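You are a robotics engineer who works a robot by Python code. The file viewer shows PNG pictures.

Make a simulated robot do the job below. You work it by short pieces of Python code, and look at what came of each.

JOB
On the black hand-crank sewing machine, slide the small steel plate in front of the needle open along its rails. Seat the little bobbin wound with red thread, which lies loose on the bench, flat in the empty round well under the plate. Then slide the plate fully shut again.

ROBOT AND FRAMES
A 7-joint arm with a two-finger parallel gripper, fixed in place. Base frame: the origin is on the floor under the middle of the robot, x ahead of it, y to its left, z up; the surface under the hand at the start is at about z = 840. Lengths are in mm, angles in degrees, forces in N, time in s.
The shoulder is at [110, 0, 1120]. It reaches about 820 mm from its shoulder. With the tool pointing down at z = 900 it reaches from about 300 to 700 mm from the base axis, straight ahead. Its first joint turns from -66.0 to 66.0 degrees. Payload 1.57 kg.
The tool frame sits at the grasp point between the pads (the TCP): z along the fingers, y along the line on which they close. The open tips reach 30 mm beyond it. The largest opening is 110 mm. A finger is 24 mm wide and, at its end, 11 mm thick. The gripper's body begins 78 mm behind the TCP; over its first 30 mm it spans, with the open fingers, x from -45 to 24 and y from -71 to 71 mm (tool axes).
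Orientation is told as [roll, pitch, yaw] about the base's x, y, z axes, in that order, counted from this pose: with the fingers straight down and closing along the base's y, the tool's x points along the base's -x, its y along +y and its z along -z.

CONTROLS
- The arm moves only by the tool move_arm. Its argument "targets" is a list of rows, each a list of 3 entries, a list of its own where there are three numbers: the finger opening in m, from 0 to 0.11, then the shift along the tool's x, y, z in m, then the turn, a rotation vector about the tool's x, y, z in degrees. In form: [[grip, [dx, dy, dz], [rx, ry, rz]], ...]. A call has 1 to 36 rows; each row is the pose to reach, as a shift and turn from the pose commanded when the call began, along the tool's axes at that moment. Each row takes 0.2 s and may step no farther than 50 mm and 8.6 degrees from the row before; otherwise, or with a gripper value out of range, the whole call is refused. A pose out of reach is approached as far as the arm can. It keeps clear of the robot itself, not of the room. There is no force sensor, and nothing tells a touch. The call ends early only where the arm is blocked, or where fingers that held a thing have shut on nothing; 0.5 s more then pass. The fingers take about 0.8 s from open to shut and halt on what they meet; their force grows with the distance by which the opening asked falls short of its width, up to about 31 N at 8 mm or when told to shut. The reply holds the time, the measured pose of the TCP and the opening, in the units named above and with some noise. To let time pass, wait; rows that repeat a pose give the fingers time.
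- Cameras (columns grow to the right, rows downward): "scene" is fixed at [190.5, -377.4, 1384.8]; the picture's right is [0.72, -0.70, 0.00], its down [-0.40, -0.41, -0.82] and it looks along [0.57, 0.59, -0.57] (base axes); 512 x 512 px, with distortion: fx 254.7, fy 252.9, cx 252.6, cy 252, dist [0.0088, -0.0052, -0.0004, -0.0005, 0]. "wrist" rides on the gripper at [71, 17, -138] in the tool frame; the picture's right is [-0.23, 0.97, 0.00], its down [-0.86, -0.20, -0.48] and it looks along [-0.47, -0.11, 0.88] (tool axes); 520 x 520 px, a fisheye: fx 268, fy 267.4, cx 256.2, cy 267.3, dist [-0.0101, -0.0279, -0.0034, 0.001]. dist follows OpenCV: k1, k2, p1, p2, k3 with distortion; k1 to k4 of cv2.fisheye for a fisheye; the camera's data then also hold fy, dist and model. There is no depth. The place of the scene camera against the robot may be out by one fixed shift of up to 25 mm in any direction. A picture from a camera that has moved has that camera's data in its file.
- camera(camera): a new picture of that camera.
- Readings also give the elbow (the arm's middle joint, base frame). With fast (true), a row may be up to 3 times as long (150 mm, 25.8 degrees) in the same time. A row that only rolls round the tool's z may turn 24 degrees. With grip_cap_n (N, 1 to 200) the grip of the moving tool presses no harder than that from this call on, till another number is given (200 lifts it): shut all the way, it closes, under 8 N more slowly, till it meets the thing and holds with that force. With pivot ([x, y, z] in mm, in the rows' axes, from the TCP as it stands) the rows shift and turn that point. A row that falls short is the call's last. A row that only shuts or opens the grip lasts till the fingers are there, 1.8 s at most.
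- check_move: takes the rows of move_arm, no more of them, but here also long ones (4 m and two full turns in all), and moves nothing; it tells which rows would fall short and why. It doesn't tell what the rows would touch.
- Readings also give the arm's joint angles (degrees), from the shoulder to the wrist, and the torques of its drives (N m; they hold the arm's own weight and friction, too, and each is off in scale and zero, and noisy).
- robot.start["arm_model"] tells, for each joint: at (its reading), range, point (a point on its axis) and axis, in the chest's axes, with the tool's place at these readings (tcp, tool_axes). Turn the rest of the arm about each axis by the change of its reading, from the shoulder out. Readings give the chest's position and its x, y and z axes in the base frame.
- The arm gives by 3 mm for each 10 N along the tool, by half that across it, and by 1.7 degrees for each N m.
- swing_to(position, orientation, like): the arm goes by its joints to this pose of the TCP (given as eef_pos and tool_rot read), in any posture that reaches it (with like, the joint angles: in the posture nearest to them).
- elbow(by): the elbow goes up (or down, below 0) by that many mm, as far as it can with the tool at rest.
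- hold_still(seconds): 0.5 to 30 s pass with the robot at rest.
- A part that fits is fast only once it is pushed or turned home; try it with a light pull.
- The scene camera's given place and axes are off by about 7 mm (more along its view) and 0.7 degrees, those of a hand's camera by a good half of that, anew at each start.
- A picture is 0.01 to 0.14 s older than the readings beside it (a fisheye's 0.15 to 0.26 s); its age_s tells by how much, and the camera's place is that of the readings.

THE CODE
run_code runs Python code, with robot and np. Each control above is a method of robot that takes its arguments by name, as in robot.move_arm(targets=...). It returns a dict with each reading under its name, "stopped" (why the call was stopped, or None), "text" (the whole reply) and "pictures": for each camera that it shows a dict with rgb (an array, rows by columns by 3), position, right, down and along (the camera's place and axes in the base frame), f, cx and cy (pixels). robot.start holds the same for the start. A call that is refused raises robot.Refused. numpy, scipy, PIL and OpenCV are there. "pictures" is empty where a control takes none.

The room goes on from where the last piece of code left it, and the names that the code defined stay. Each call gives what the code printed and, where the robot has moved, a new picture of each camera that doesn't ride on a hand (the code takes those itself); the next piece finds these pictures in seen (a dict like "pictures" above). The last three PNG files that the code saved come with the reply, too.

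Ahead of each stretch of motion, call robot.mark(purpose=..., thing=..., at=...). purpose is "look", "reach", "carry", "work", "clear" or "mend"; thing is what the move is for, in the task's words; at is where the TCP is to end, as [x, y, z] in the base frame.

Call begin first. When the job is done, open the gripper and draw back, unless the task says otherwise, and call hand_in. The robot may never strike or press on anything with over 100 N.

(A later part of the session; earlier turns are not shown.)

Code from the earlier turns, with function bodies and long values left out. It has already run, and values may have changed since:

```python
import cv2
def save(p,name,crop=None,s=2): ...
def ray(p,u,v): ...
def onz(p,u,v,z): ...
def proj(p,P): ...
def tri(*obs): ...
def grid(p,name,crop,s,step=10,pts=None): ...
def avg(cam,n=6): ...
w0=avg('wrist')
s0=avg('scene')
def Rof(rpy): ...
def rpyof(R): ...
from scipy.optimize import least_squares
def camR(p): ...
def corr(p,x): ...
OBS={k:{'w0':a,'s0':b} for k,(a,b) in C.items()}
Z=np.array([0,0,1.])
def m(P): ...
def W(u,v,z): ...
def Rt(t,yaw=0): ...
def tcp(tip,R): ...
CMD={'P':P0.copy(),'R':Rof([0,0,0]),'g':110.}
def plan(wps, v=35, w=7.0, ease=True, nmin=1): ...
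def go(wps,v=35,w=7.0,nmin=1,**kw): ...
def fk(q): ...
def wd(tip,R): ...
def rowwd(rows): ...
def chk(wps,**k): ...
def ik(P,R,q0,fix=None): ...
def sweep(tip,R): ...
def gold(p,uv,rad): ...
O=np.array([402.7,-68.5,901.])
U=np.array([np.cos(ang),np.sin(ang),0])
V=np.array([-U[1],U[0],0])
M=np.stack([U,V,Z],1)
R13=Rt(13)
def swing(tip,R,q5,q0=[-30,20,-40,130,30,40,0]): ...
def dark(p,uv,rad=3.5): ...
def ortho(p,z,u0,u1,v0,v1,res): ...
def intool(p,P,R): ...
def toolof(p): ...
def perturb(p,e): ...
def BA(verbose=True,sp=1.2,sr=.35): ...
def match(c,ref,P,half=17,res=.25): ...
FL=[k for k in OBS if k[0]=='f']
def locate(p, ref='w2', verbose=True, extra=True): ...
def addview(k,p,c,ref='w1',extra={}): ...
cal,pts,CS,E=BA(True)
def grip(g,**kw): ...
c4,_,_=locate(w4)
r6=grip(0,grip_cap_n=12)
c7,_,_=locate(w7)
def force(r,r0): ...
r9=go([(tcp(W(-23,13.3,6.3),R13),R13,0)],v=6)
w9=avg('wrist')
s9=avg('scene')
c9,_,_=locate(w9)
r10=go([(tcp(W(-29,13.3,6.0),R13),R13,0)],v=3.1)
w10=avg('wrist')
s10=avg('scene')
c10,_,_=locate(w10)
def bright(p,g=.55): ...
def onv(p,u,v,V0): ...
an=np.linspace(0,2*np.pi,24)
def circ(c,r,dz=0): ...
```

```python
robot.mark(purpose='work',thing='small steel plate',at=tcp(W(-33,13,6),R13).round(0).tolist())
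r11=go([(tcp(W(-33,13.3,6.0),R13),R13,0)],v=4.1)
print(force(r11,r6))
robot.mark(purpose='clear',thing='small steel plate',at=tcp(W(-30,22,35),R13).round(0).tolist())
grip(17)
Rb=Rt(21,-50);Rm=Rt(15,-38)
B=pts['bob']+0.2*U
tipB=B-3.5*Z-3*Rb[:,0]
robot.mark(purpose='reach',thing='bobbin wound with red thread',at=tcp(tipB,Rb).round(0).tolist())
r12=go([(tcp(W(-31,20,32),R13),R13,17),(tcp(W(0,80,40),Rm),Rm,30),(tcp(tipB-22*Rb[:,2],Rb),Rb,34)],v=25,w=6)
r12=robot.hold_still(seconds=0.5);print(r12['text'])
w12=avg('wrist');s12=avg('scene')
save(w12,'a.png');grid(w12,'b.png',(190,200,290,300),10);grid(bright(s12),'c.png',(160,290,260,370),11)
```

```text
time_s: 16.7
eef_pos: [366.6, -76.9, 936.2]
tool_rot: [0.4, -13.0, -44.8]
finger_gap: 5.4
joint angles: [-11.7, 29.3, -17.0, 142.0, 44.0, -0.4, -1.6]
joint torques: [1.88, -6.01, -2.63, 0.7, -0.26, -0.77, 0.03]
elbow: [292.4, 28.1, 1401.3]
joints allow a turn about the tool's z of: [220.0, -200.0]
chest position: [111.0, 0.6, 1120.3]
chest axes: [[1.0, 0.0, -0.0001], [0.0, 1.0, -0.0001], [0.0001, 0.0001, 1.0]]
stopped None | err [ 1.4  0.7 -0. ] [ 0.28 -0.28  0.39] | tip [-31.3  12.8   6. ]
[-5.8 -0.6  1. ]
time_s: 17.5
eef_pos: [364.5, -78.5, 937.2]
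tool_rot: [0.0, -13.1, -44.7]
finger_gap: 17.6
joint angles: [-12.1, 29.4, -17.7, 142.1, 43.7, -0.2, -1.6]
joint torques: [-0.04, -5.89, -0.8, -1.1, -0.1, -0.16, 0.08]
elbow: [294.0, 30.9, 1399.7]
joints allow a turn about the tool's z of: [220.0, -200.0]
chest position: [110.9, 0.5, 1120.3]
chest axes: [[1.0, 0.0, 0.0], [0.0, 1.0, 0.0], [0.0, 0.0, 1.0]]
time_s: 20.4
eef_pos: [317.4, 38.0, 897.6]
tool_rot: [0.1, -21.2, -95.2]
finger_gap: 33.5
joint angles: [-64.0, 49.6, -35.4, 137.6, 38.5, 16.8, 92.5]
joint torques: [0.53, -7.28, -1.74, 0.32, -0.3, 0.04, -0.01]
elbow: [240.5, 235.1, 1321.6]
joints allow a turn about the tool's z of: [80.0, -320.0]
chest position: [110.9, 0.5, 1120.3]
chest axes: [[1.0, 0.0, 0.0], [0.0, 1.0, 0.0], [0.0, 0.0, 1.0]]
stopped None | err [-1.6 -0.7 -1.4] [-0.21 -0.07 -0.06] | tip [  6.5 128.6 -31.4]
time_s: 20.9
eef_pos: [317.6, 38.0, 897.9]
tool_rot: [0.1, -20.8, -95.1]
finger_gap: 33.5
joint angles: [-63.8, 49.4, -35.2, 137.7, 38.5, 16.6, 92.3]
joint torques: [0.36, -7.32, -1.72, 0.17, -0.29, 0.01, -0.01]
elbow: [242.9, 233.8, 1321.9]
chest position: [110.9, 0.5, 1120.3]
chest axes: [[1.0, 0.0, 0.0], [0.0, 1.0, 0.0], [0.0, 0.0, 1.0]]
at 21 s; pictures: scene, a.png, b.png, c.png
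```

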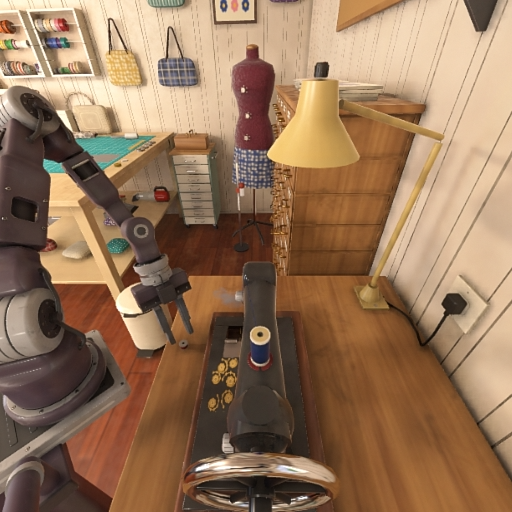

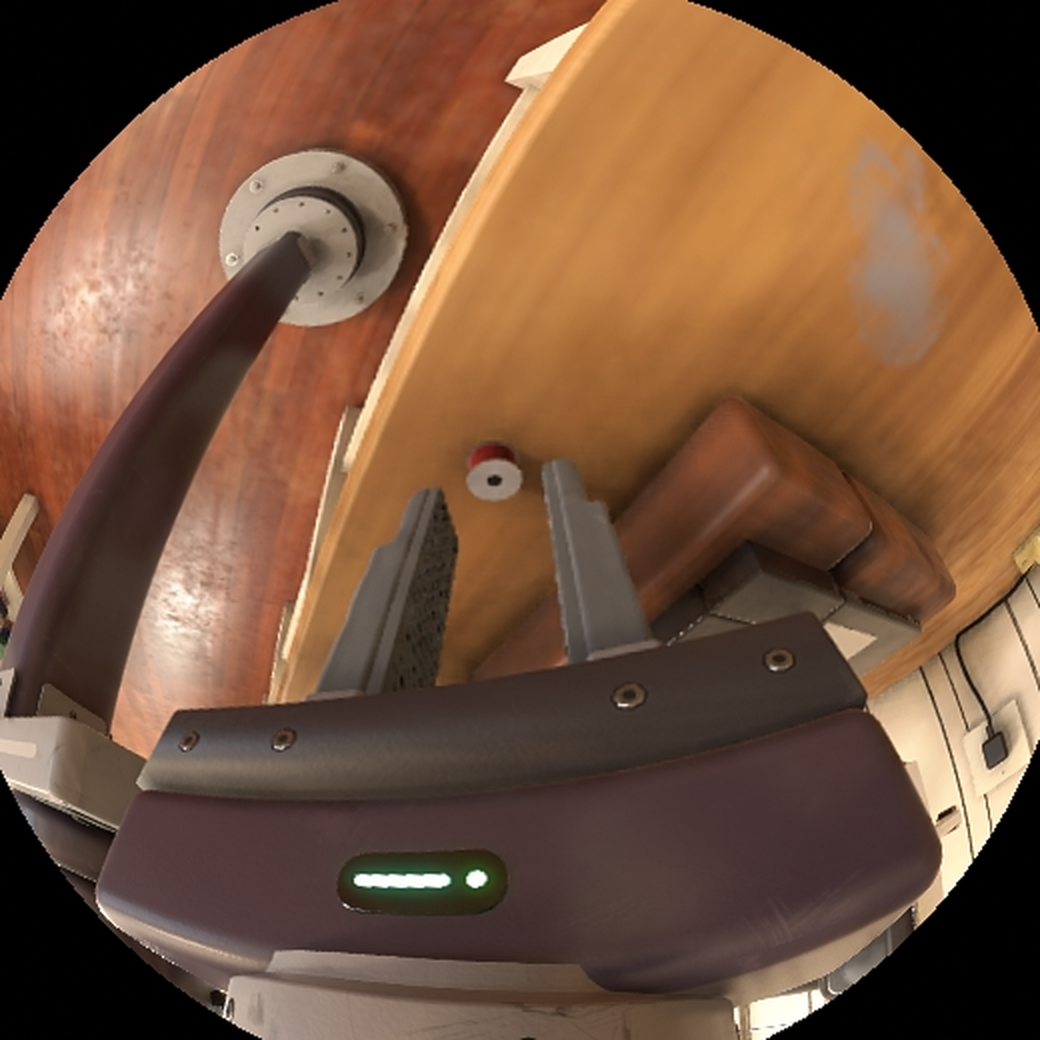

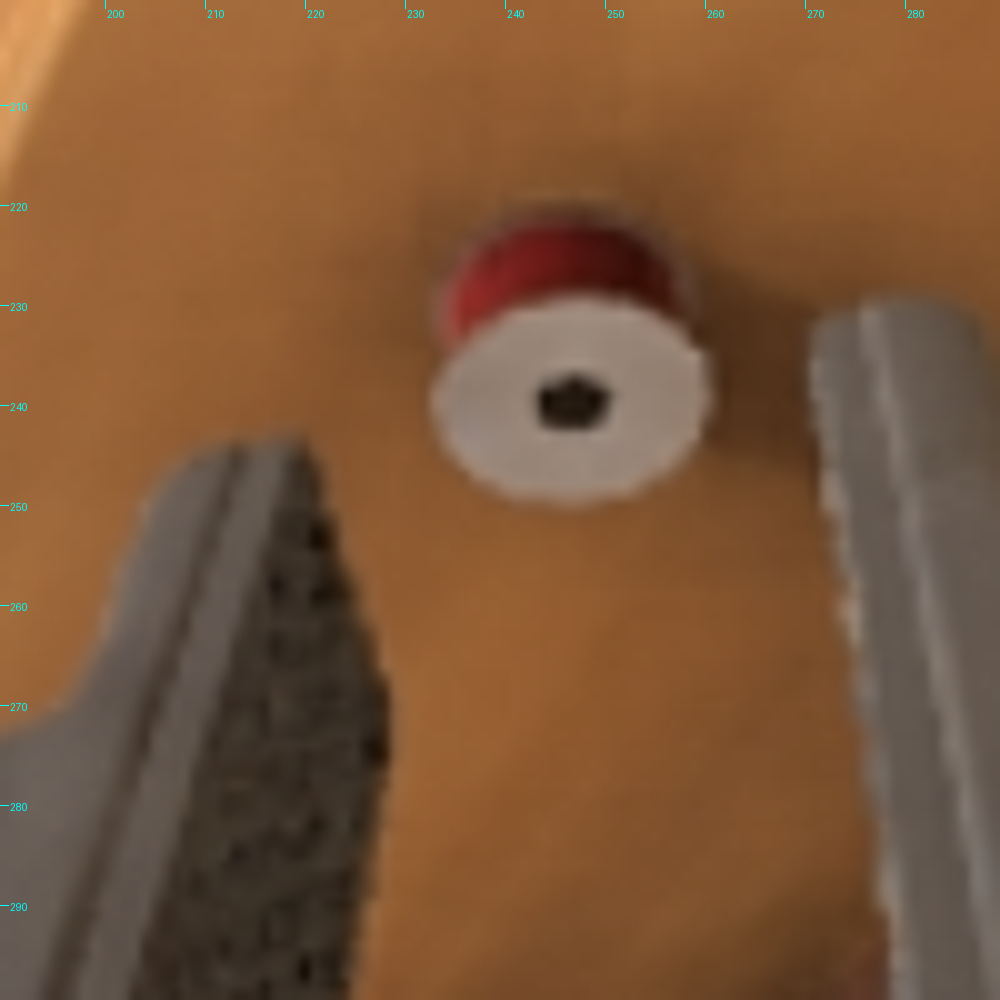

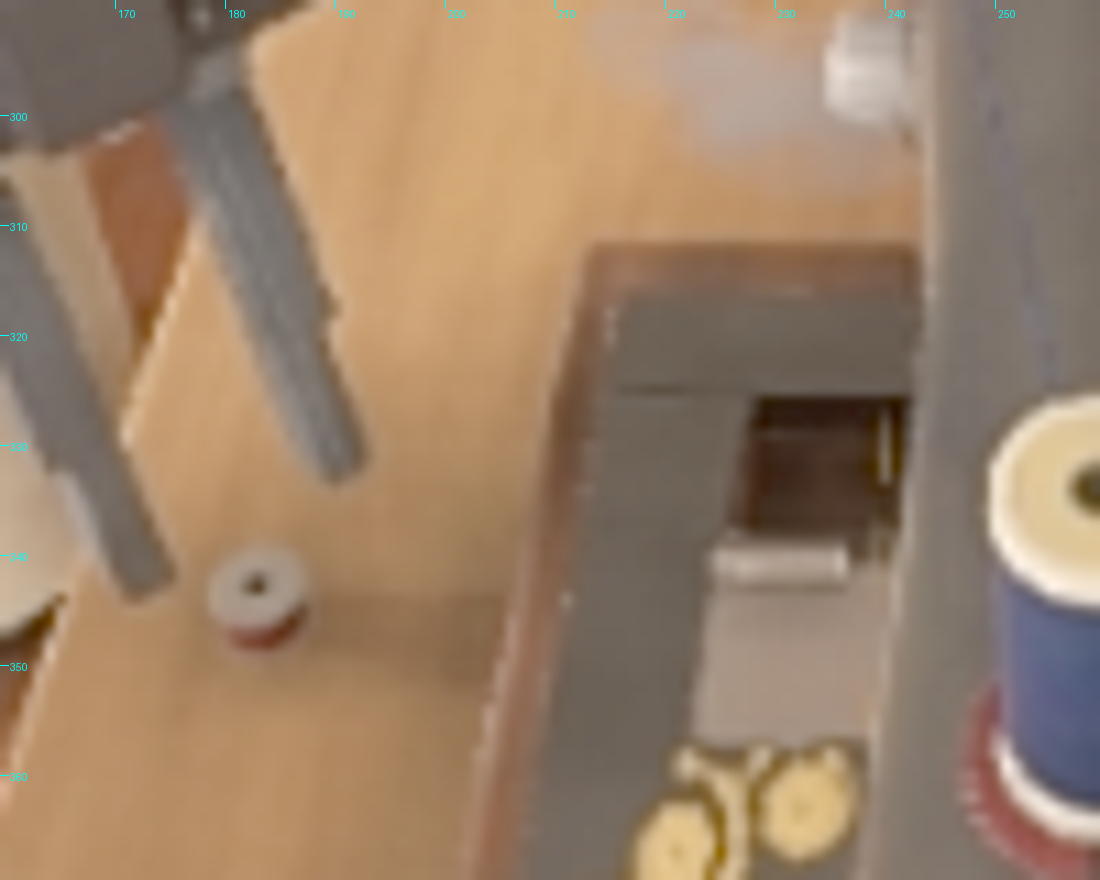

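```python
c12=corr(w12,cal);P12,R12=toolof(w12)
print('tip cam',m(P12+30*R12[:,2]),'cmd',m(CMD['P']+30*CMD['R'][:,2]),'read',m(np.array(r12['eef_pos'])+30*R12[:,2]))
print(proj(c12,B))
from scipy.ndimage import map_coordinates
def rim(c,Cc,th=None):
    im=c['rgb'].astype(float);g=im[...,2];out=[]
    for a in np.linspace(0,2*np.pi,48,endpoint=False):
        rr=np.linspace(8,13,51);Pp=Cc+np.stack([rr*np.cos(a),rr*np.sin(a),0*rr],1)
        uv=proj(c,Pp);val=map_coordinates(g,[uv[:,1],uv[:,0]],order=3)
        t=(val[:5].mean()+val[-8:].mean())/2;i=np.argmax(val<t);out.append(Pp[i,:2])
    out=np.array(out)
    s=least_squares(lambda x:np.linalg.norm(out-x[:2],axis=1)-x[2],[*Cc[:2],10],loss='soft_l1',f_scale=.2)
    return np.array([*s.x[:2],Cc[2]]),s.x[2]
for k in ['w1','w2','w3']:
    a,b=rim(CS[k],B);print(k,m(a),b)
for c in (c4,c7):
    a,b=rim(c,B);print(m(a),b)
for z in (850,852.9,856):
    Cc=onz(c12,246.7,239.6,z);a,b=rim(c12,Cc);print(z,m(a),b,'tool',(R12.T@(a-P12)).round(1))
print(m(tri((c12,246.7,239.6),(CS['w3'],*OBS['bob']['w3']),(CS['s0'],*OBS['bob']['s0']))[0]))
Cc=onz(c12,246.7,239.6,852.9)
grid(bright(w12,.7),'b.png',(222,210,272,260),20,5,proj(c12,circ(Cc,10.3)+circ(Cc,10.3,-12)))
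tp=[P12+R12@np.array([x,y,30]) for x in(-11.4,11.4) for y in(-27,-18,18,27)]
grid(bright(s12),'c.png',(160,315,200,355),24,5,proj(corr(s12,cal),tp))
```

```text
tip cam [  7.4 127.7 -31.7] cmd [  8.1 128.1 -30. ] read [  6.8 128.6 -31.2]
[[248.60693321 240.13616328]]
w1 [  3.9 125.  -48.1] 10.208439203867359
w2 [  4.1 124.8 -48.1] 10.190374281154044
w3 [  4.1 124.8 -48.1] 10.19465277924862
[  4.  124.8 -48.1] 10.162142274270199
[  4.1 124.8 -48.1] 10.190935502026244
850 [  1.6 124.8 -51. ] 10.512701401922435 tool [ 1.  -1.5 50.3]
852.9 [  4.  126.2 -48.1] 10.308697341857348 tool [ 2.4 -1.1 46.6]
856 [  6.4 127.6 -45. ] 10.09720225953706 tool [ 4.  -0.6 42.7]
[  4.  125.4 -48.6]
at 21 s; pictures: b.png, c.png
```

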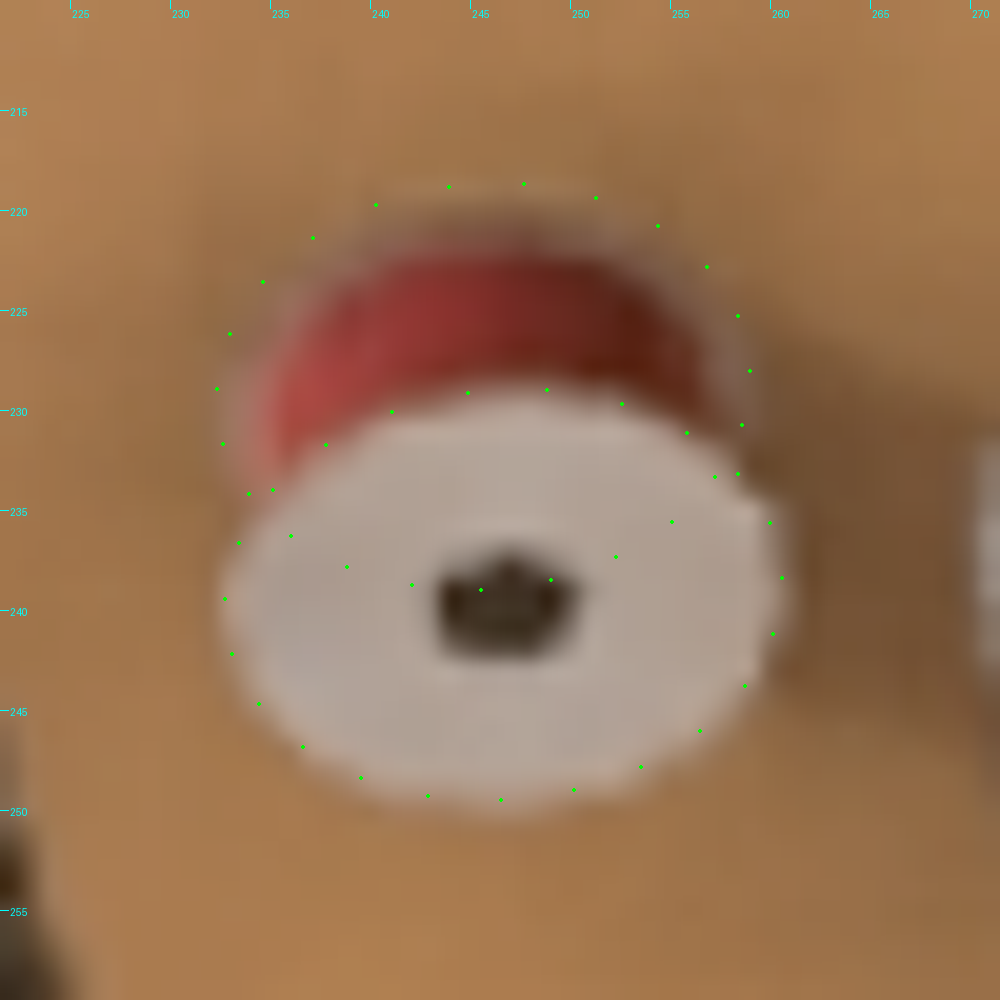

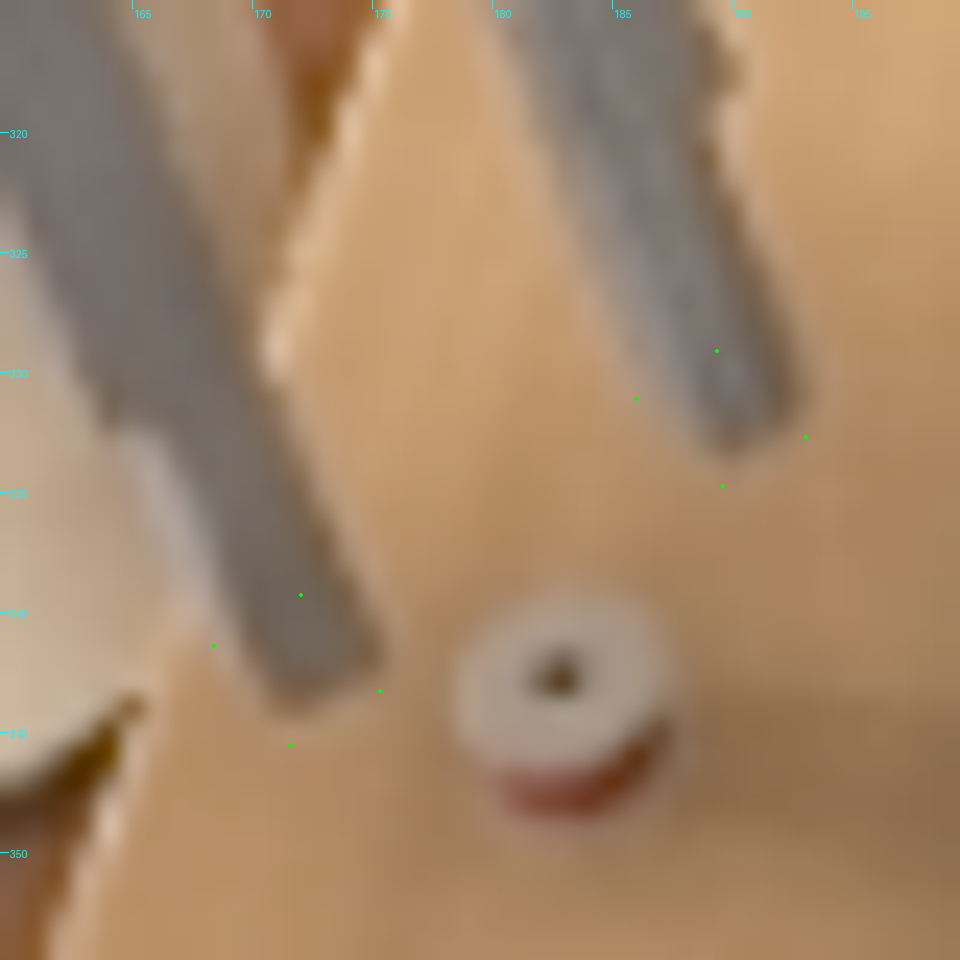

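```python
tg=CMD['P']+Rb@np.array([0.3,-1,19.5])
chk([(tg,Rb,28)],v=8)
r13=go([(tg,Rb,28)],v=8)
w13=avg('wrist');s13=avg('scene')
def bobtool(w,uv):
    c=corr(w,cal);P,R=toolof(w);o,d=ray(c,*dark(w,uv))
    for dz in (-2,0,2):
        Cc=onz(c,*dark(w,uv),(P+30*R[:,2])[2]+3+dz);a,b=rim(c,Cc);print(m(a),round(b,2),'tool',(R.T@(a-P)).round(1))
print(m(toolof(w13)[0]+30*Rb[:,2]))
bobtool(w13,proj(corr(w13,cal),B)[0])
P13,R13_=toolof(w13)
tp=[P13+R13_@np.array([x,y,30]) for x in(-11.4,11.4) for y in(-24,-15,15,24)]
grid(bright(w13,.7),'b.png',(205,215,285,295),12)
grid(bright(s13),'c.png',(160,320,200,360),24,5,proj(corr(s13,cal),tp))
```

```text
[248, 247, 246, 245]
every row is in reach
time_s: 22.3
eef_pos: [316.2, 32.0, 880.1]
tool_rot: [0.1, -20.8, -95.1]
finger_gap: 27.1
joint angles: [-59.2, 51.6, -30.2, 138.2, 41.2, 11.6, 89.9]
joint torques: [0.11, -7.27, -1.5, 0.39, -0.22, 0.02, 0.03]
elbow: [265.7, 231.9, 1309.2]
joints allow a turn about the tool's z of: [100.0, -310.0]
chest position: [110.9, 0.5, 1120.3]
chest axes: [[1.0, 0.0, 0.0], [0.0, 1.0, 0.0], [0.0, 0.0, 1.0]]
stopped None | err [-1.2 -0.1 -0.6] [ 0.19 -0.11  0.04] | tip [  1.5 125.4 -48.9]
[  0.5 124.7 -48.7]
[  3.6 127.1 -47.8] 10.31 tool [ 3.2  0.1 27.7]
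[  5.3 128.1 -45.8] 10.14 tool [ 4.3  0.5 25.2]
[  7.1 129.1 -43.8] 9.99 tool [ 5.5  0.8 22.6]
at 22 s; pictures: scene, b.png, c.png
```

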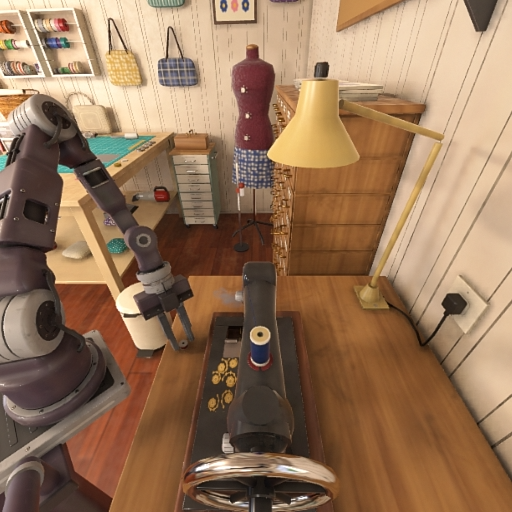

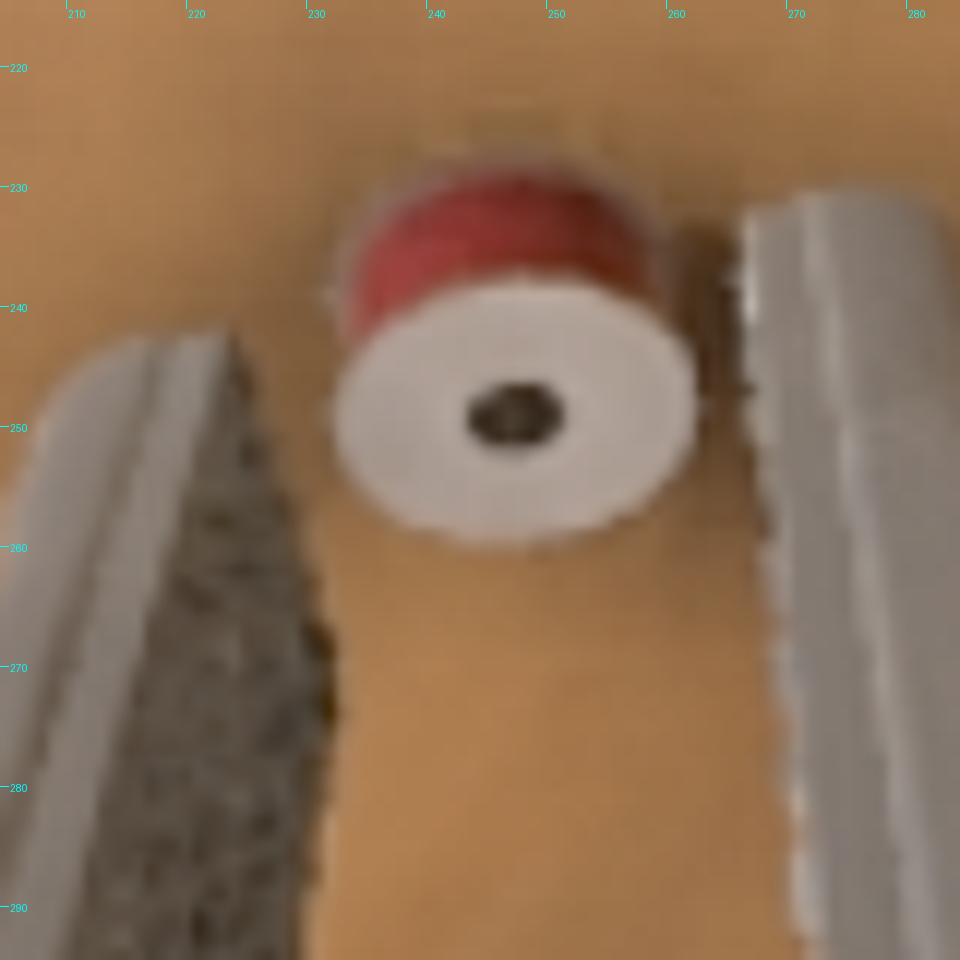

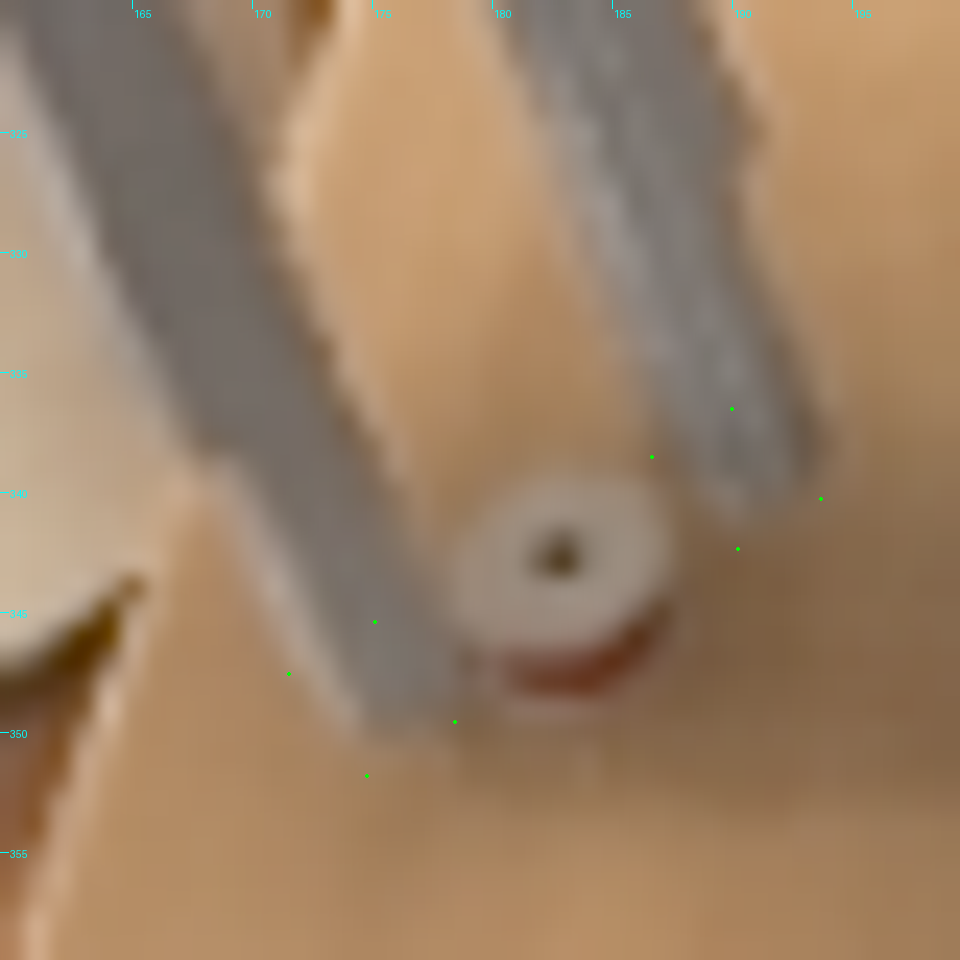

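```python
d=(Rb.T@np.array([0,0,-1.0])/1000).tolist()
r14=robot.move_arm(targets=[[0,d,[0,0,0]],[0,d,[0,0,0]]],grip_cap_n=10);CMD['P']=CMD['P']-Z*1.0;CMD['g']=0
print(r14['text'])
w14=avg('wrist');bobtool(w14,(247.5,249))
grid(bright(w14,.7),'b.png',(205,215,285,295),12)
R21=Rt(21);Rm=Rt(21,-42)
chk([(tcp(W(6,120,5),Rb),Rb,0),(tcp(W(6,75,38),Rm),Rm,0),(tcp(W(2,20,36),Rt(21,-10)),Rt(21,-10),0),(tcp(W(0,1,26),R21),R21,0)],v=22,w=6)
```

```text
time_s: 23.5
eef_pos: [316.5, 32.4, 879.9]
tool_rot: [0.1, -20.8, -95.1]
finger_gap: 19.3
joint angles: [-59.2, 51.7, -30.2, 138.1, 41.2, 11.6, 89.9]
joint torques: [0.14, -7.06, -1.59, 0.54, -0.2, 0.02, 0.05]
elbow: [263.5, 231.6, 1309.8]
joints allow a turn about the tool's z of: [100.0, -310.0]
chest position: [110.9, 0.5, 1120.3]
chest axes: [[1.0, 0.0, 0.0], [0.0, 1.0, 0.0], [0.0, 0.0, 1.0]]
[  3. 126. -48.] 10.29 tool [ 1.8  0.3 28.3]
[  4.7 127.  -46. ] 10.14 tool [ 2.9  0.6 25.7]
[  6.4 128.  -44. ] 9.97 tool [ 4.   1.  23.1]
[245, 247, 252, 256, 262, 260, 255, 250, 244, 239, 236, 233, 231]
every row is in reach
at 24 s; pictures: scene, b.png
```

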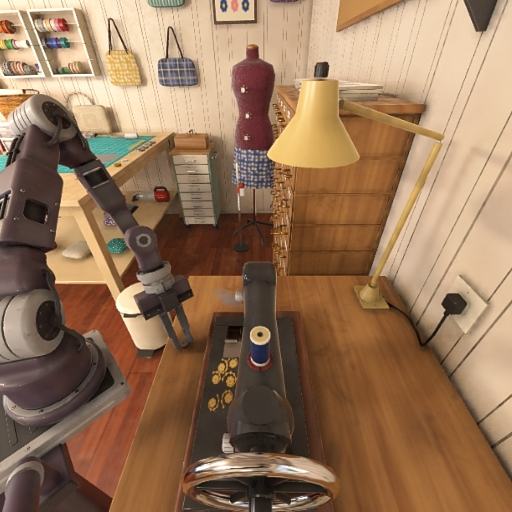

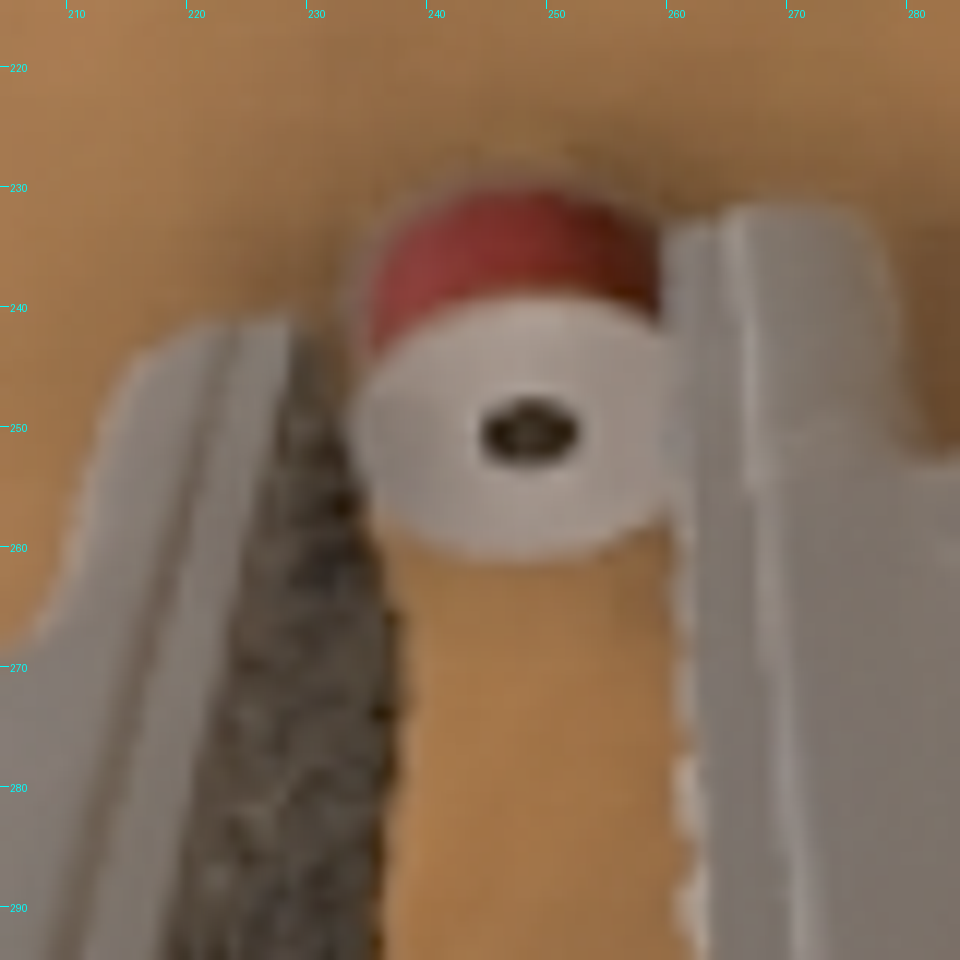

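```python
robot.mark(purpose='carry',thing='bobbin wound with red thread',at=tcp(W(0,-3,6.5),R21).round(0).tolist())
r15=go([(tcp(W(6,120,5),Rb),Rb,0),(tcp(W(6,75,38),Rm),Rm,0),(tcp(W(2,20,36),Rt(21,-10)),Rt(21,-10),0),(tcp(W(0,-1,22),R21),R21,0)],v=20,w=5.5)
r15=robot.hold_still(seconds=0.5);print(r15['text'])
w15=avg('wrist');s15=avg('scene')
FL=[k for k in FL if k!='f3']
c15,P15,R15=locate(w15,extra=False)
save(w15,'a.png')
wc=[W(u,v,1.35) for u in(-17,16.4) for v in(-16.5,17.4)]
grid(bright(w15,.7),'b.png',(190,170,310,290),8,10,proj(c15,[pts[k] for k in('rail1','rail2','bed')]+wc))
grid(bright(s15),'c.png',(180,265,265,360),11)
```

```text
time_s: 26.9
eef_pos: [396.1, -61.7, 950.3]
tool_rot: [-0.2, -21.2, -44.8]
finger_gap: 19.3
joint angles: [-35.3, 32.8, -31.6, 147.8, 4.7, -9.1, 50.0]
joint torques: [-0.22, -6.26, -1.55, -1.04, -0.11, -0.17, 0.02]
elbow: [281.7, 105.5, 1389.8]
joints allow a turn about the tool's z of: [210.0, -220.0]
chest position: [110.9, 0.5, 1120.3]
chest axes: [[1.0, 0.0, 0.0], [0.0, 1.0, 0.0], [0.0, 0.0, 1.0]]
stopped None | err [ 0.3 -0.1 -0.7] [-0.27 -0.01  0.23] | tip [ 0.1 -1.4 21.3]
time_s: 27.4
eef_pos: [396.0, -61.5, 950.4]
tool_rot: [0.0, -21.1, -45.0]
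finger_gap: 19.3
joint angles: [-35.4, 32.8, -31.7, 147.7, 4.6, -9.0, 50.2]
joint torques: [0.03, -5.97, -1.16, -0.86, -0.04, -0.21, 0.04]
elbow: [281.1, 105.1, 1389.0]
chest position: [110.9, 0.5, 1120.3]
chest axes: [[1.0, 0.0, 0.0], [0.0, 1.0, 0.0], [0.0, 0.0, 1.0]]
n 7 cost 1.4 e [ 1.87 -0.96  0.65 -0.14 -0.28  0.16] true tip [-0.2 -3.1 21.2] cmd tip [-0. -1. 22.] rot err(uvz) [-0.31  0.01  0.18]
at 27 s; pictures: scene, a.png, b.png, c.png
```

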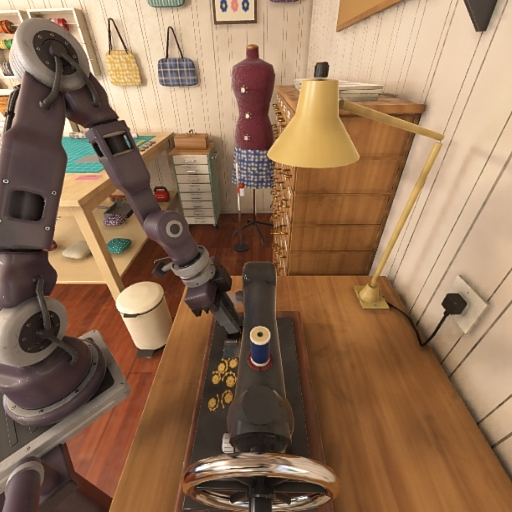

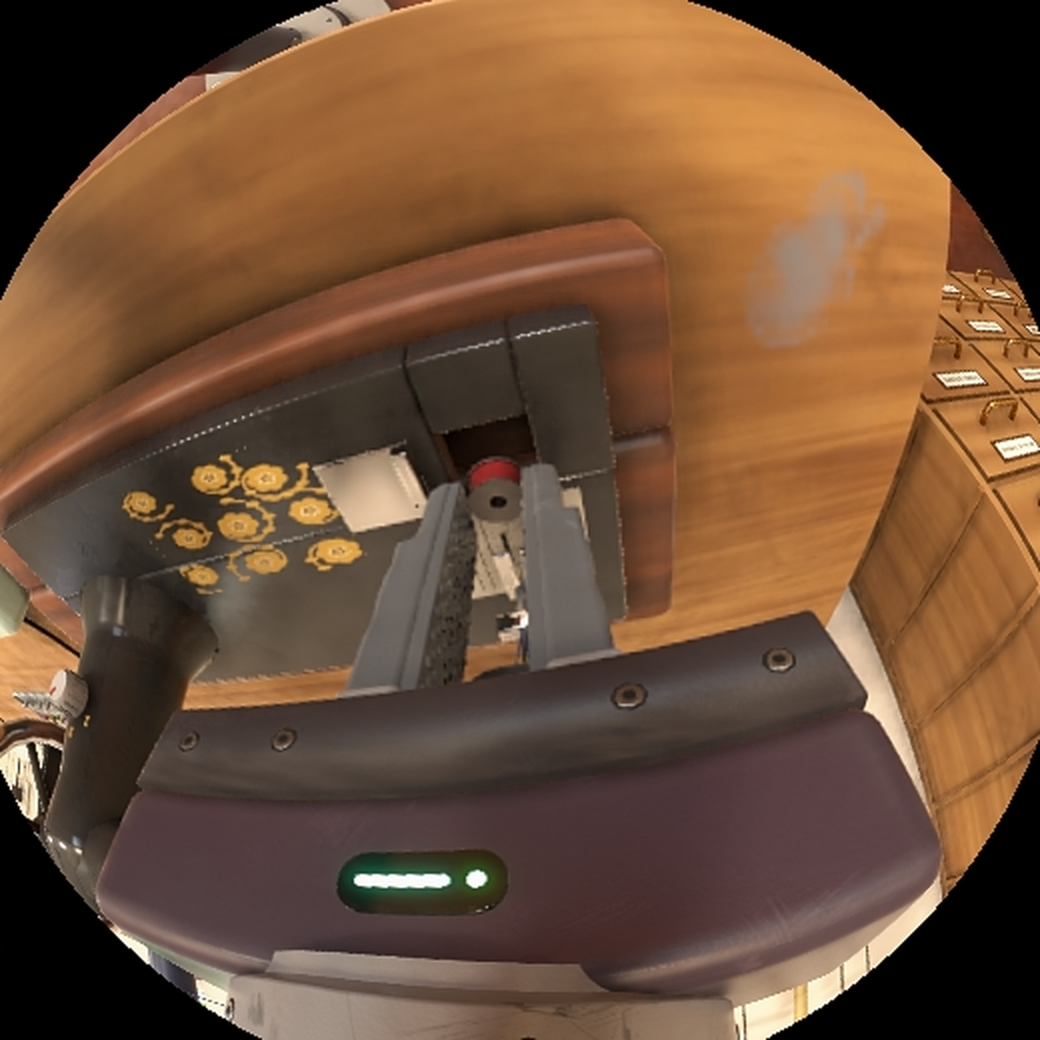

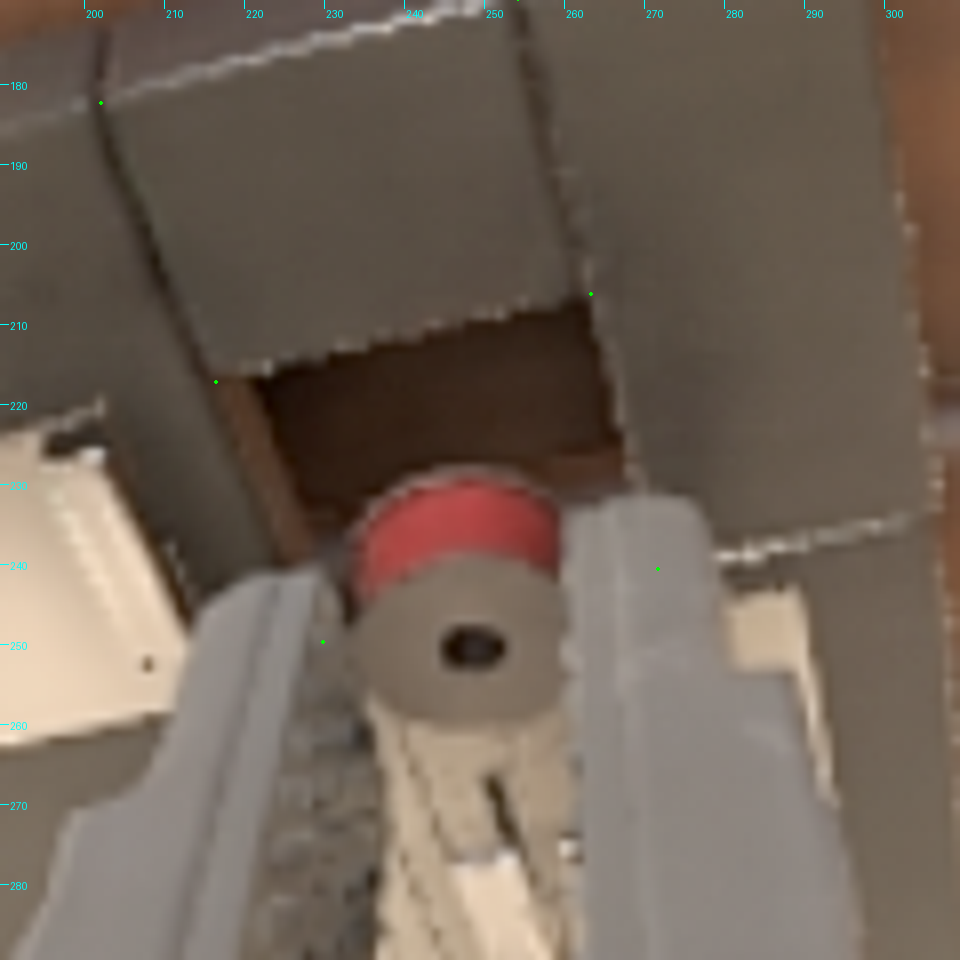

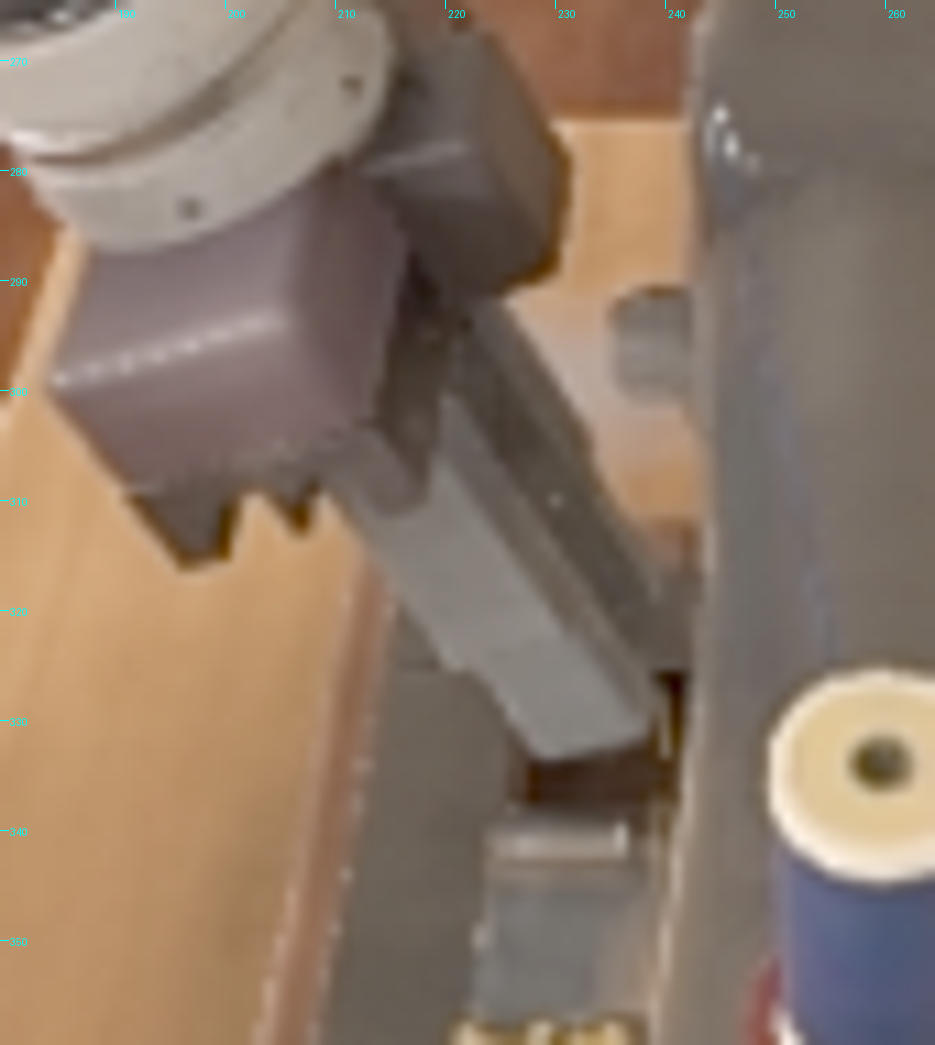

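```python
print(m(P15+R15@np.array([2.5,.3,26.7])))
rows=plan([(tcp(W(-0.2,-1,6.6),R21),R21,0)],v=5);t=robot.check_move(targets=rows)['text'];print(t)
if t.startswith('every'):
    r16=go([(tcp(W(-0.2,-1,6.6),R21),R21,0)],v=5)
    print(force(r16,r15))
    w16=avg('wrist');s16=avg('scene')
    c16,P16,R16=locate(w16,extra=False);print(m(P16+R16@np.array([2.5,.3,26.7])))
    grid(bright(w16,.7),'b.png',(190,170,310,290),8,10,proj(c16,[pts[k] for k in('rail1','rail2','bed')]+wc))
    grid(bright(s16),'c.png',(180,265,265,360),11)
```

```text
[ 0.1  0.4 23.4]
every row is in reach
time_s: 28.8
eef_pos: [395.9, -61.8, 936.0]
tool_rot: [0.0, -21.1, -45.0]
finger_gap: 19.3
joint angles: [-30.9, 35.4, -26.1, 146.9, 13.2, -11.9, 42.5]
joint torques: [0.43, -5.98, -0.97, -0.44, 0.03, -0.37, 0.05]
elbow: [299.0, 99.8, 1380.8]
joints allow a turn about the tool's z of: [210.0, -210.0]
chest position: [110.9, 0.5, 1120.3]
chest axes: [[1.0, 0.0, 0.0], [0.0, 1.0, 0.0], [0.0, 0.0, 1.0]]
stopped None | err [ 0.2 -0.1  0.4] [-0.07 -0.07  0.1 ] | tip [-0.1 -1.3  7. ]
[-0.5  0.2  0.1]
n 7 cost 0.5 e [-0.08 -1.03  0.56 -0.08 -0.21  0.01] true tip [-0.4 -3.2  6.6] cmd tip [-0.2 -1.   6.6] rot err(uvz) [-0.26  0.09  0.09]
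[-0.1  0.4  8.8]
at 29 s; pictures: scene, b.png, c.png
```

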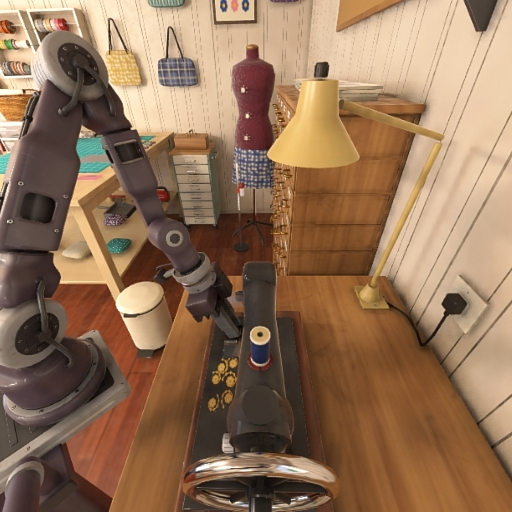

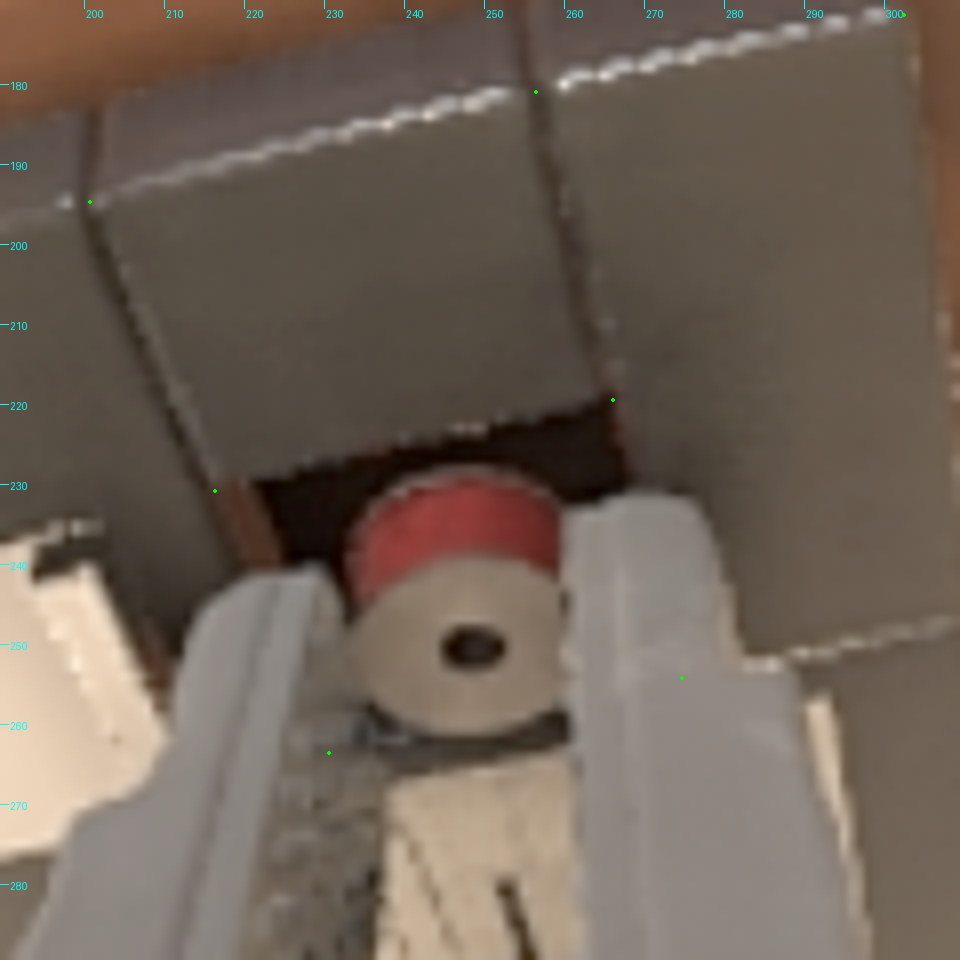

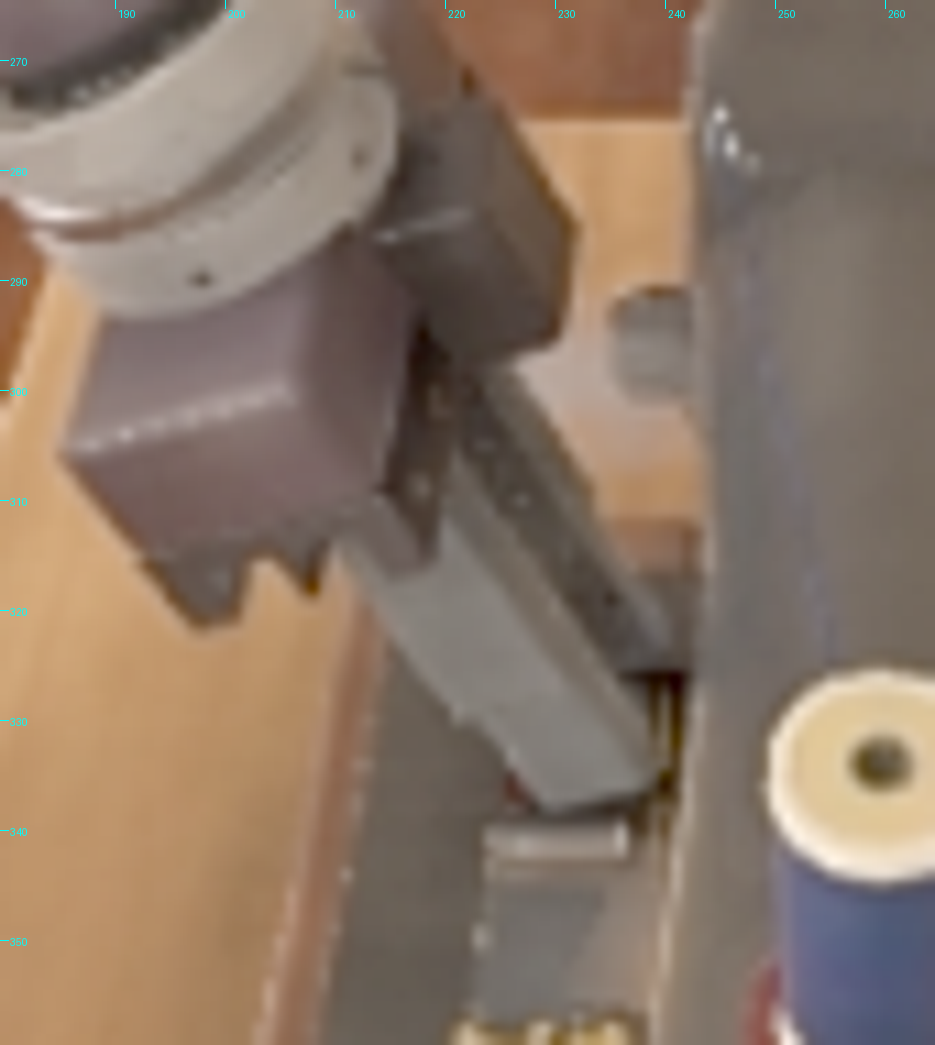

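```python
robot.mark(purpose='clear',thing='bobbin wound with red thread',at=CMD['P'].round(0).tolist())
r17=grip(25.5)
w17=avg('wrist');s17=avg('scene')
c17,P17,R17=locate(w17,extra=False)
grid(bright(w17,.5),'b.png',(205,205,285,285),12,10,proj(c17,wc+circ(W(0,.4,-5.6),10.2)))
R17_=Rt(16)
chk([(tcp(W(-2,4,22),Rt(18)),Rt(18),22),(tcp(W(-28,13,22),R13),R13,17),(tcp(W(-30.8,13.3,6.5),R13),R13,17),(tcp(W(17,13.3,6.5),R13),R13,17)],v=9,w=3)
```

```text
time_s: 29.6
eef_pos: [395.8, -61.8, 935.9]
tool_rot: [0.0, -21.1, -45.0]
finger_gap: 25.5
joint angles: [-30.9, 35.4, -26.1, 146.9, 13.2, -11.9, 42.6]
joint torques: [0.14, -6.38, -1.1, -0.63, -0.02, -0.27, 0.02]
elbow: [299.0, 99.8, 1380.8]
joints allow a turn about the tool's z of: [210.0, -210.0]
chest position: [110.9, 0.5, 1120.3]
chest axes: [[1.0, 0.0, 0.0], [0.0, 1.0, 0.0], [0.0, 0.0, 1.0]]
n 7 cost 0.4 e [-0.15 -0.66 -0.28  0.01 -0.19  0.  ] true tip [-0.4 -2.8  5.8] cmd tip [-0.2 -1.   6.6] rot err(uvz) [-0.18  0.05  0.08]
[232, 236, 237, 234, 232, 231, 228, 228, 231, 236, 243, 252, 257]
every row is in reach
at 30 s; pictures: scene, b.png
```

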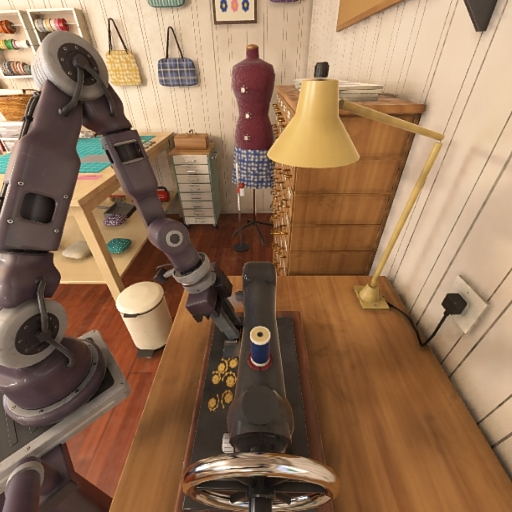

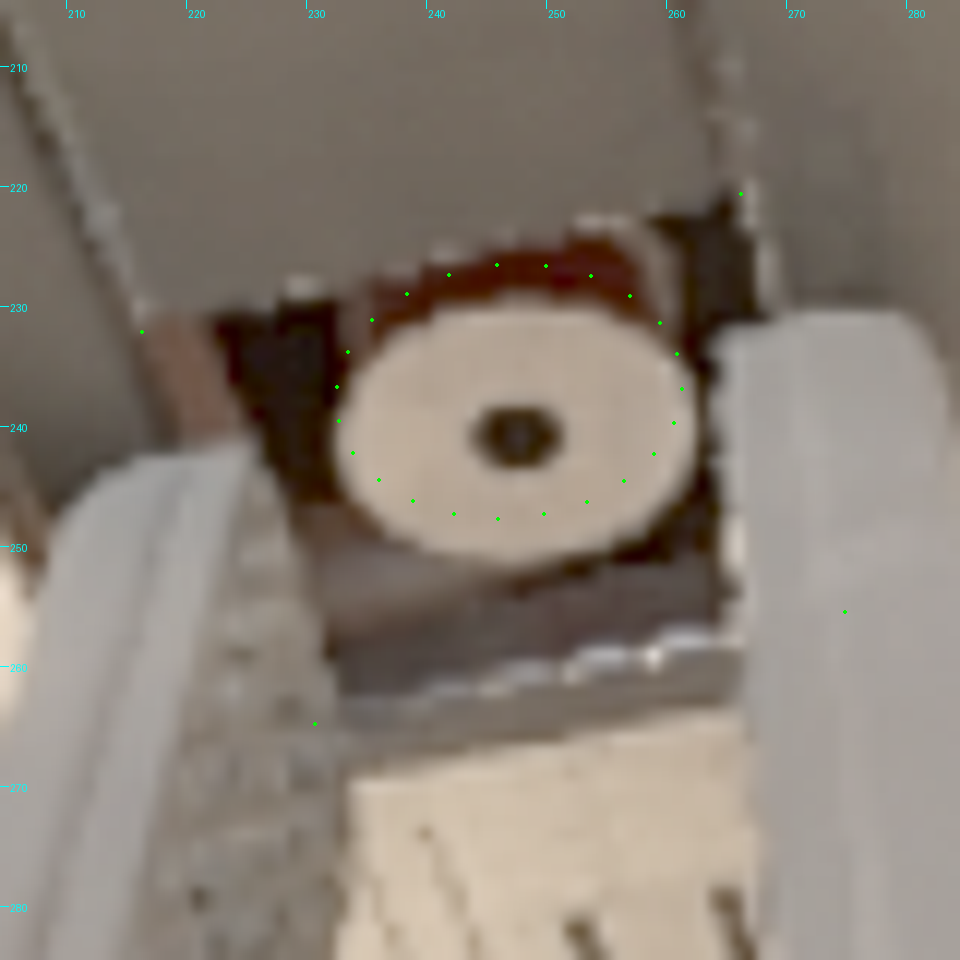

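```python
print('rib now',m(onz(c16,197,241.5,pts['rib'][2])))
robot.mark(purpose='reach',thing='small steel plate',at=tcp(W(-30.3,13.3,6.5),R13).round(0).tolist())
r18=go([(tcp(W(-2,4,22),Rt(18)),Rt(18),22),(tcp(W(-28,13,23),R13),R13,17),(tcp(W(-30.3,13.5,6.5),R13),R13,17)],v=8,w=3)
w18=avg('wrist');s18=avg('scene')
FL=[k for k in FL if k!='f6']
c18,P18,R18_=locate(w18,extra=False);print(force(r18,r6))
grid(bright(w18,.6),'b.png',(200,195,330,295),8,10,proj(c18,wc))
grid(bright(s18),'c.png',(205,305,255,355),18,5,proj(CS['s0'],wc))
```

```text
rib now [-29.   19.9  10.2]
time_s: 31.9
eef_pos: [366.2, -75.0, 938.7]
tool_rot: [-0.1, -12.8, -44.9]
finger_gap: 16.4
joint angles: [-15.5, 29.2, -17.5, 147.7, 9.0, -4.9, 36.7]
joint torques: [0.36, -6.38, -0.47, -0.64, 0.01, -0.24, -0.01]
elbow: [293.6, 43.7, 1400.0]
joints allow a turn about the tool's z of: [220.0, -200.0]
chest position: [110.9, 0.5, 1120.3]
chest axes: [[1.0, 0.0, 0.0], [0.0, 1.0, 0.0], [0.0, 0.0, 1.0]]
stopped None | err [-0.7  0.5  2. ] [0.07 0.21 0.18] | tip [-30.5  14.5   8.4]
n 5 cost 0.4 e [ 0.69  0.13 -0.53 -0.11 -0.17  0.11] true tip [-30.8  12.4   6.6] cmd tip [-30.3  13.5   6.5] rot err(uvz) [ 0.06 -0.    0.12]
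[ 0.3  1.1 -1.5]
at 32 s; pictures: scene, b.png, c.png
```

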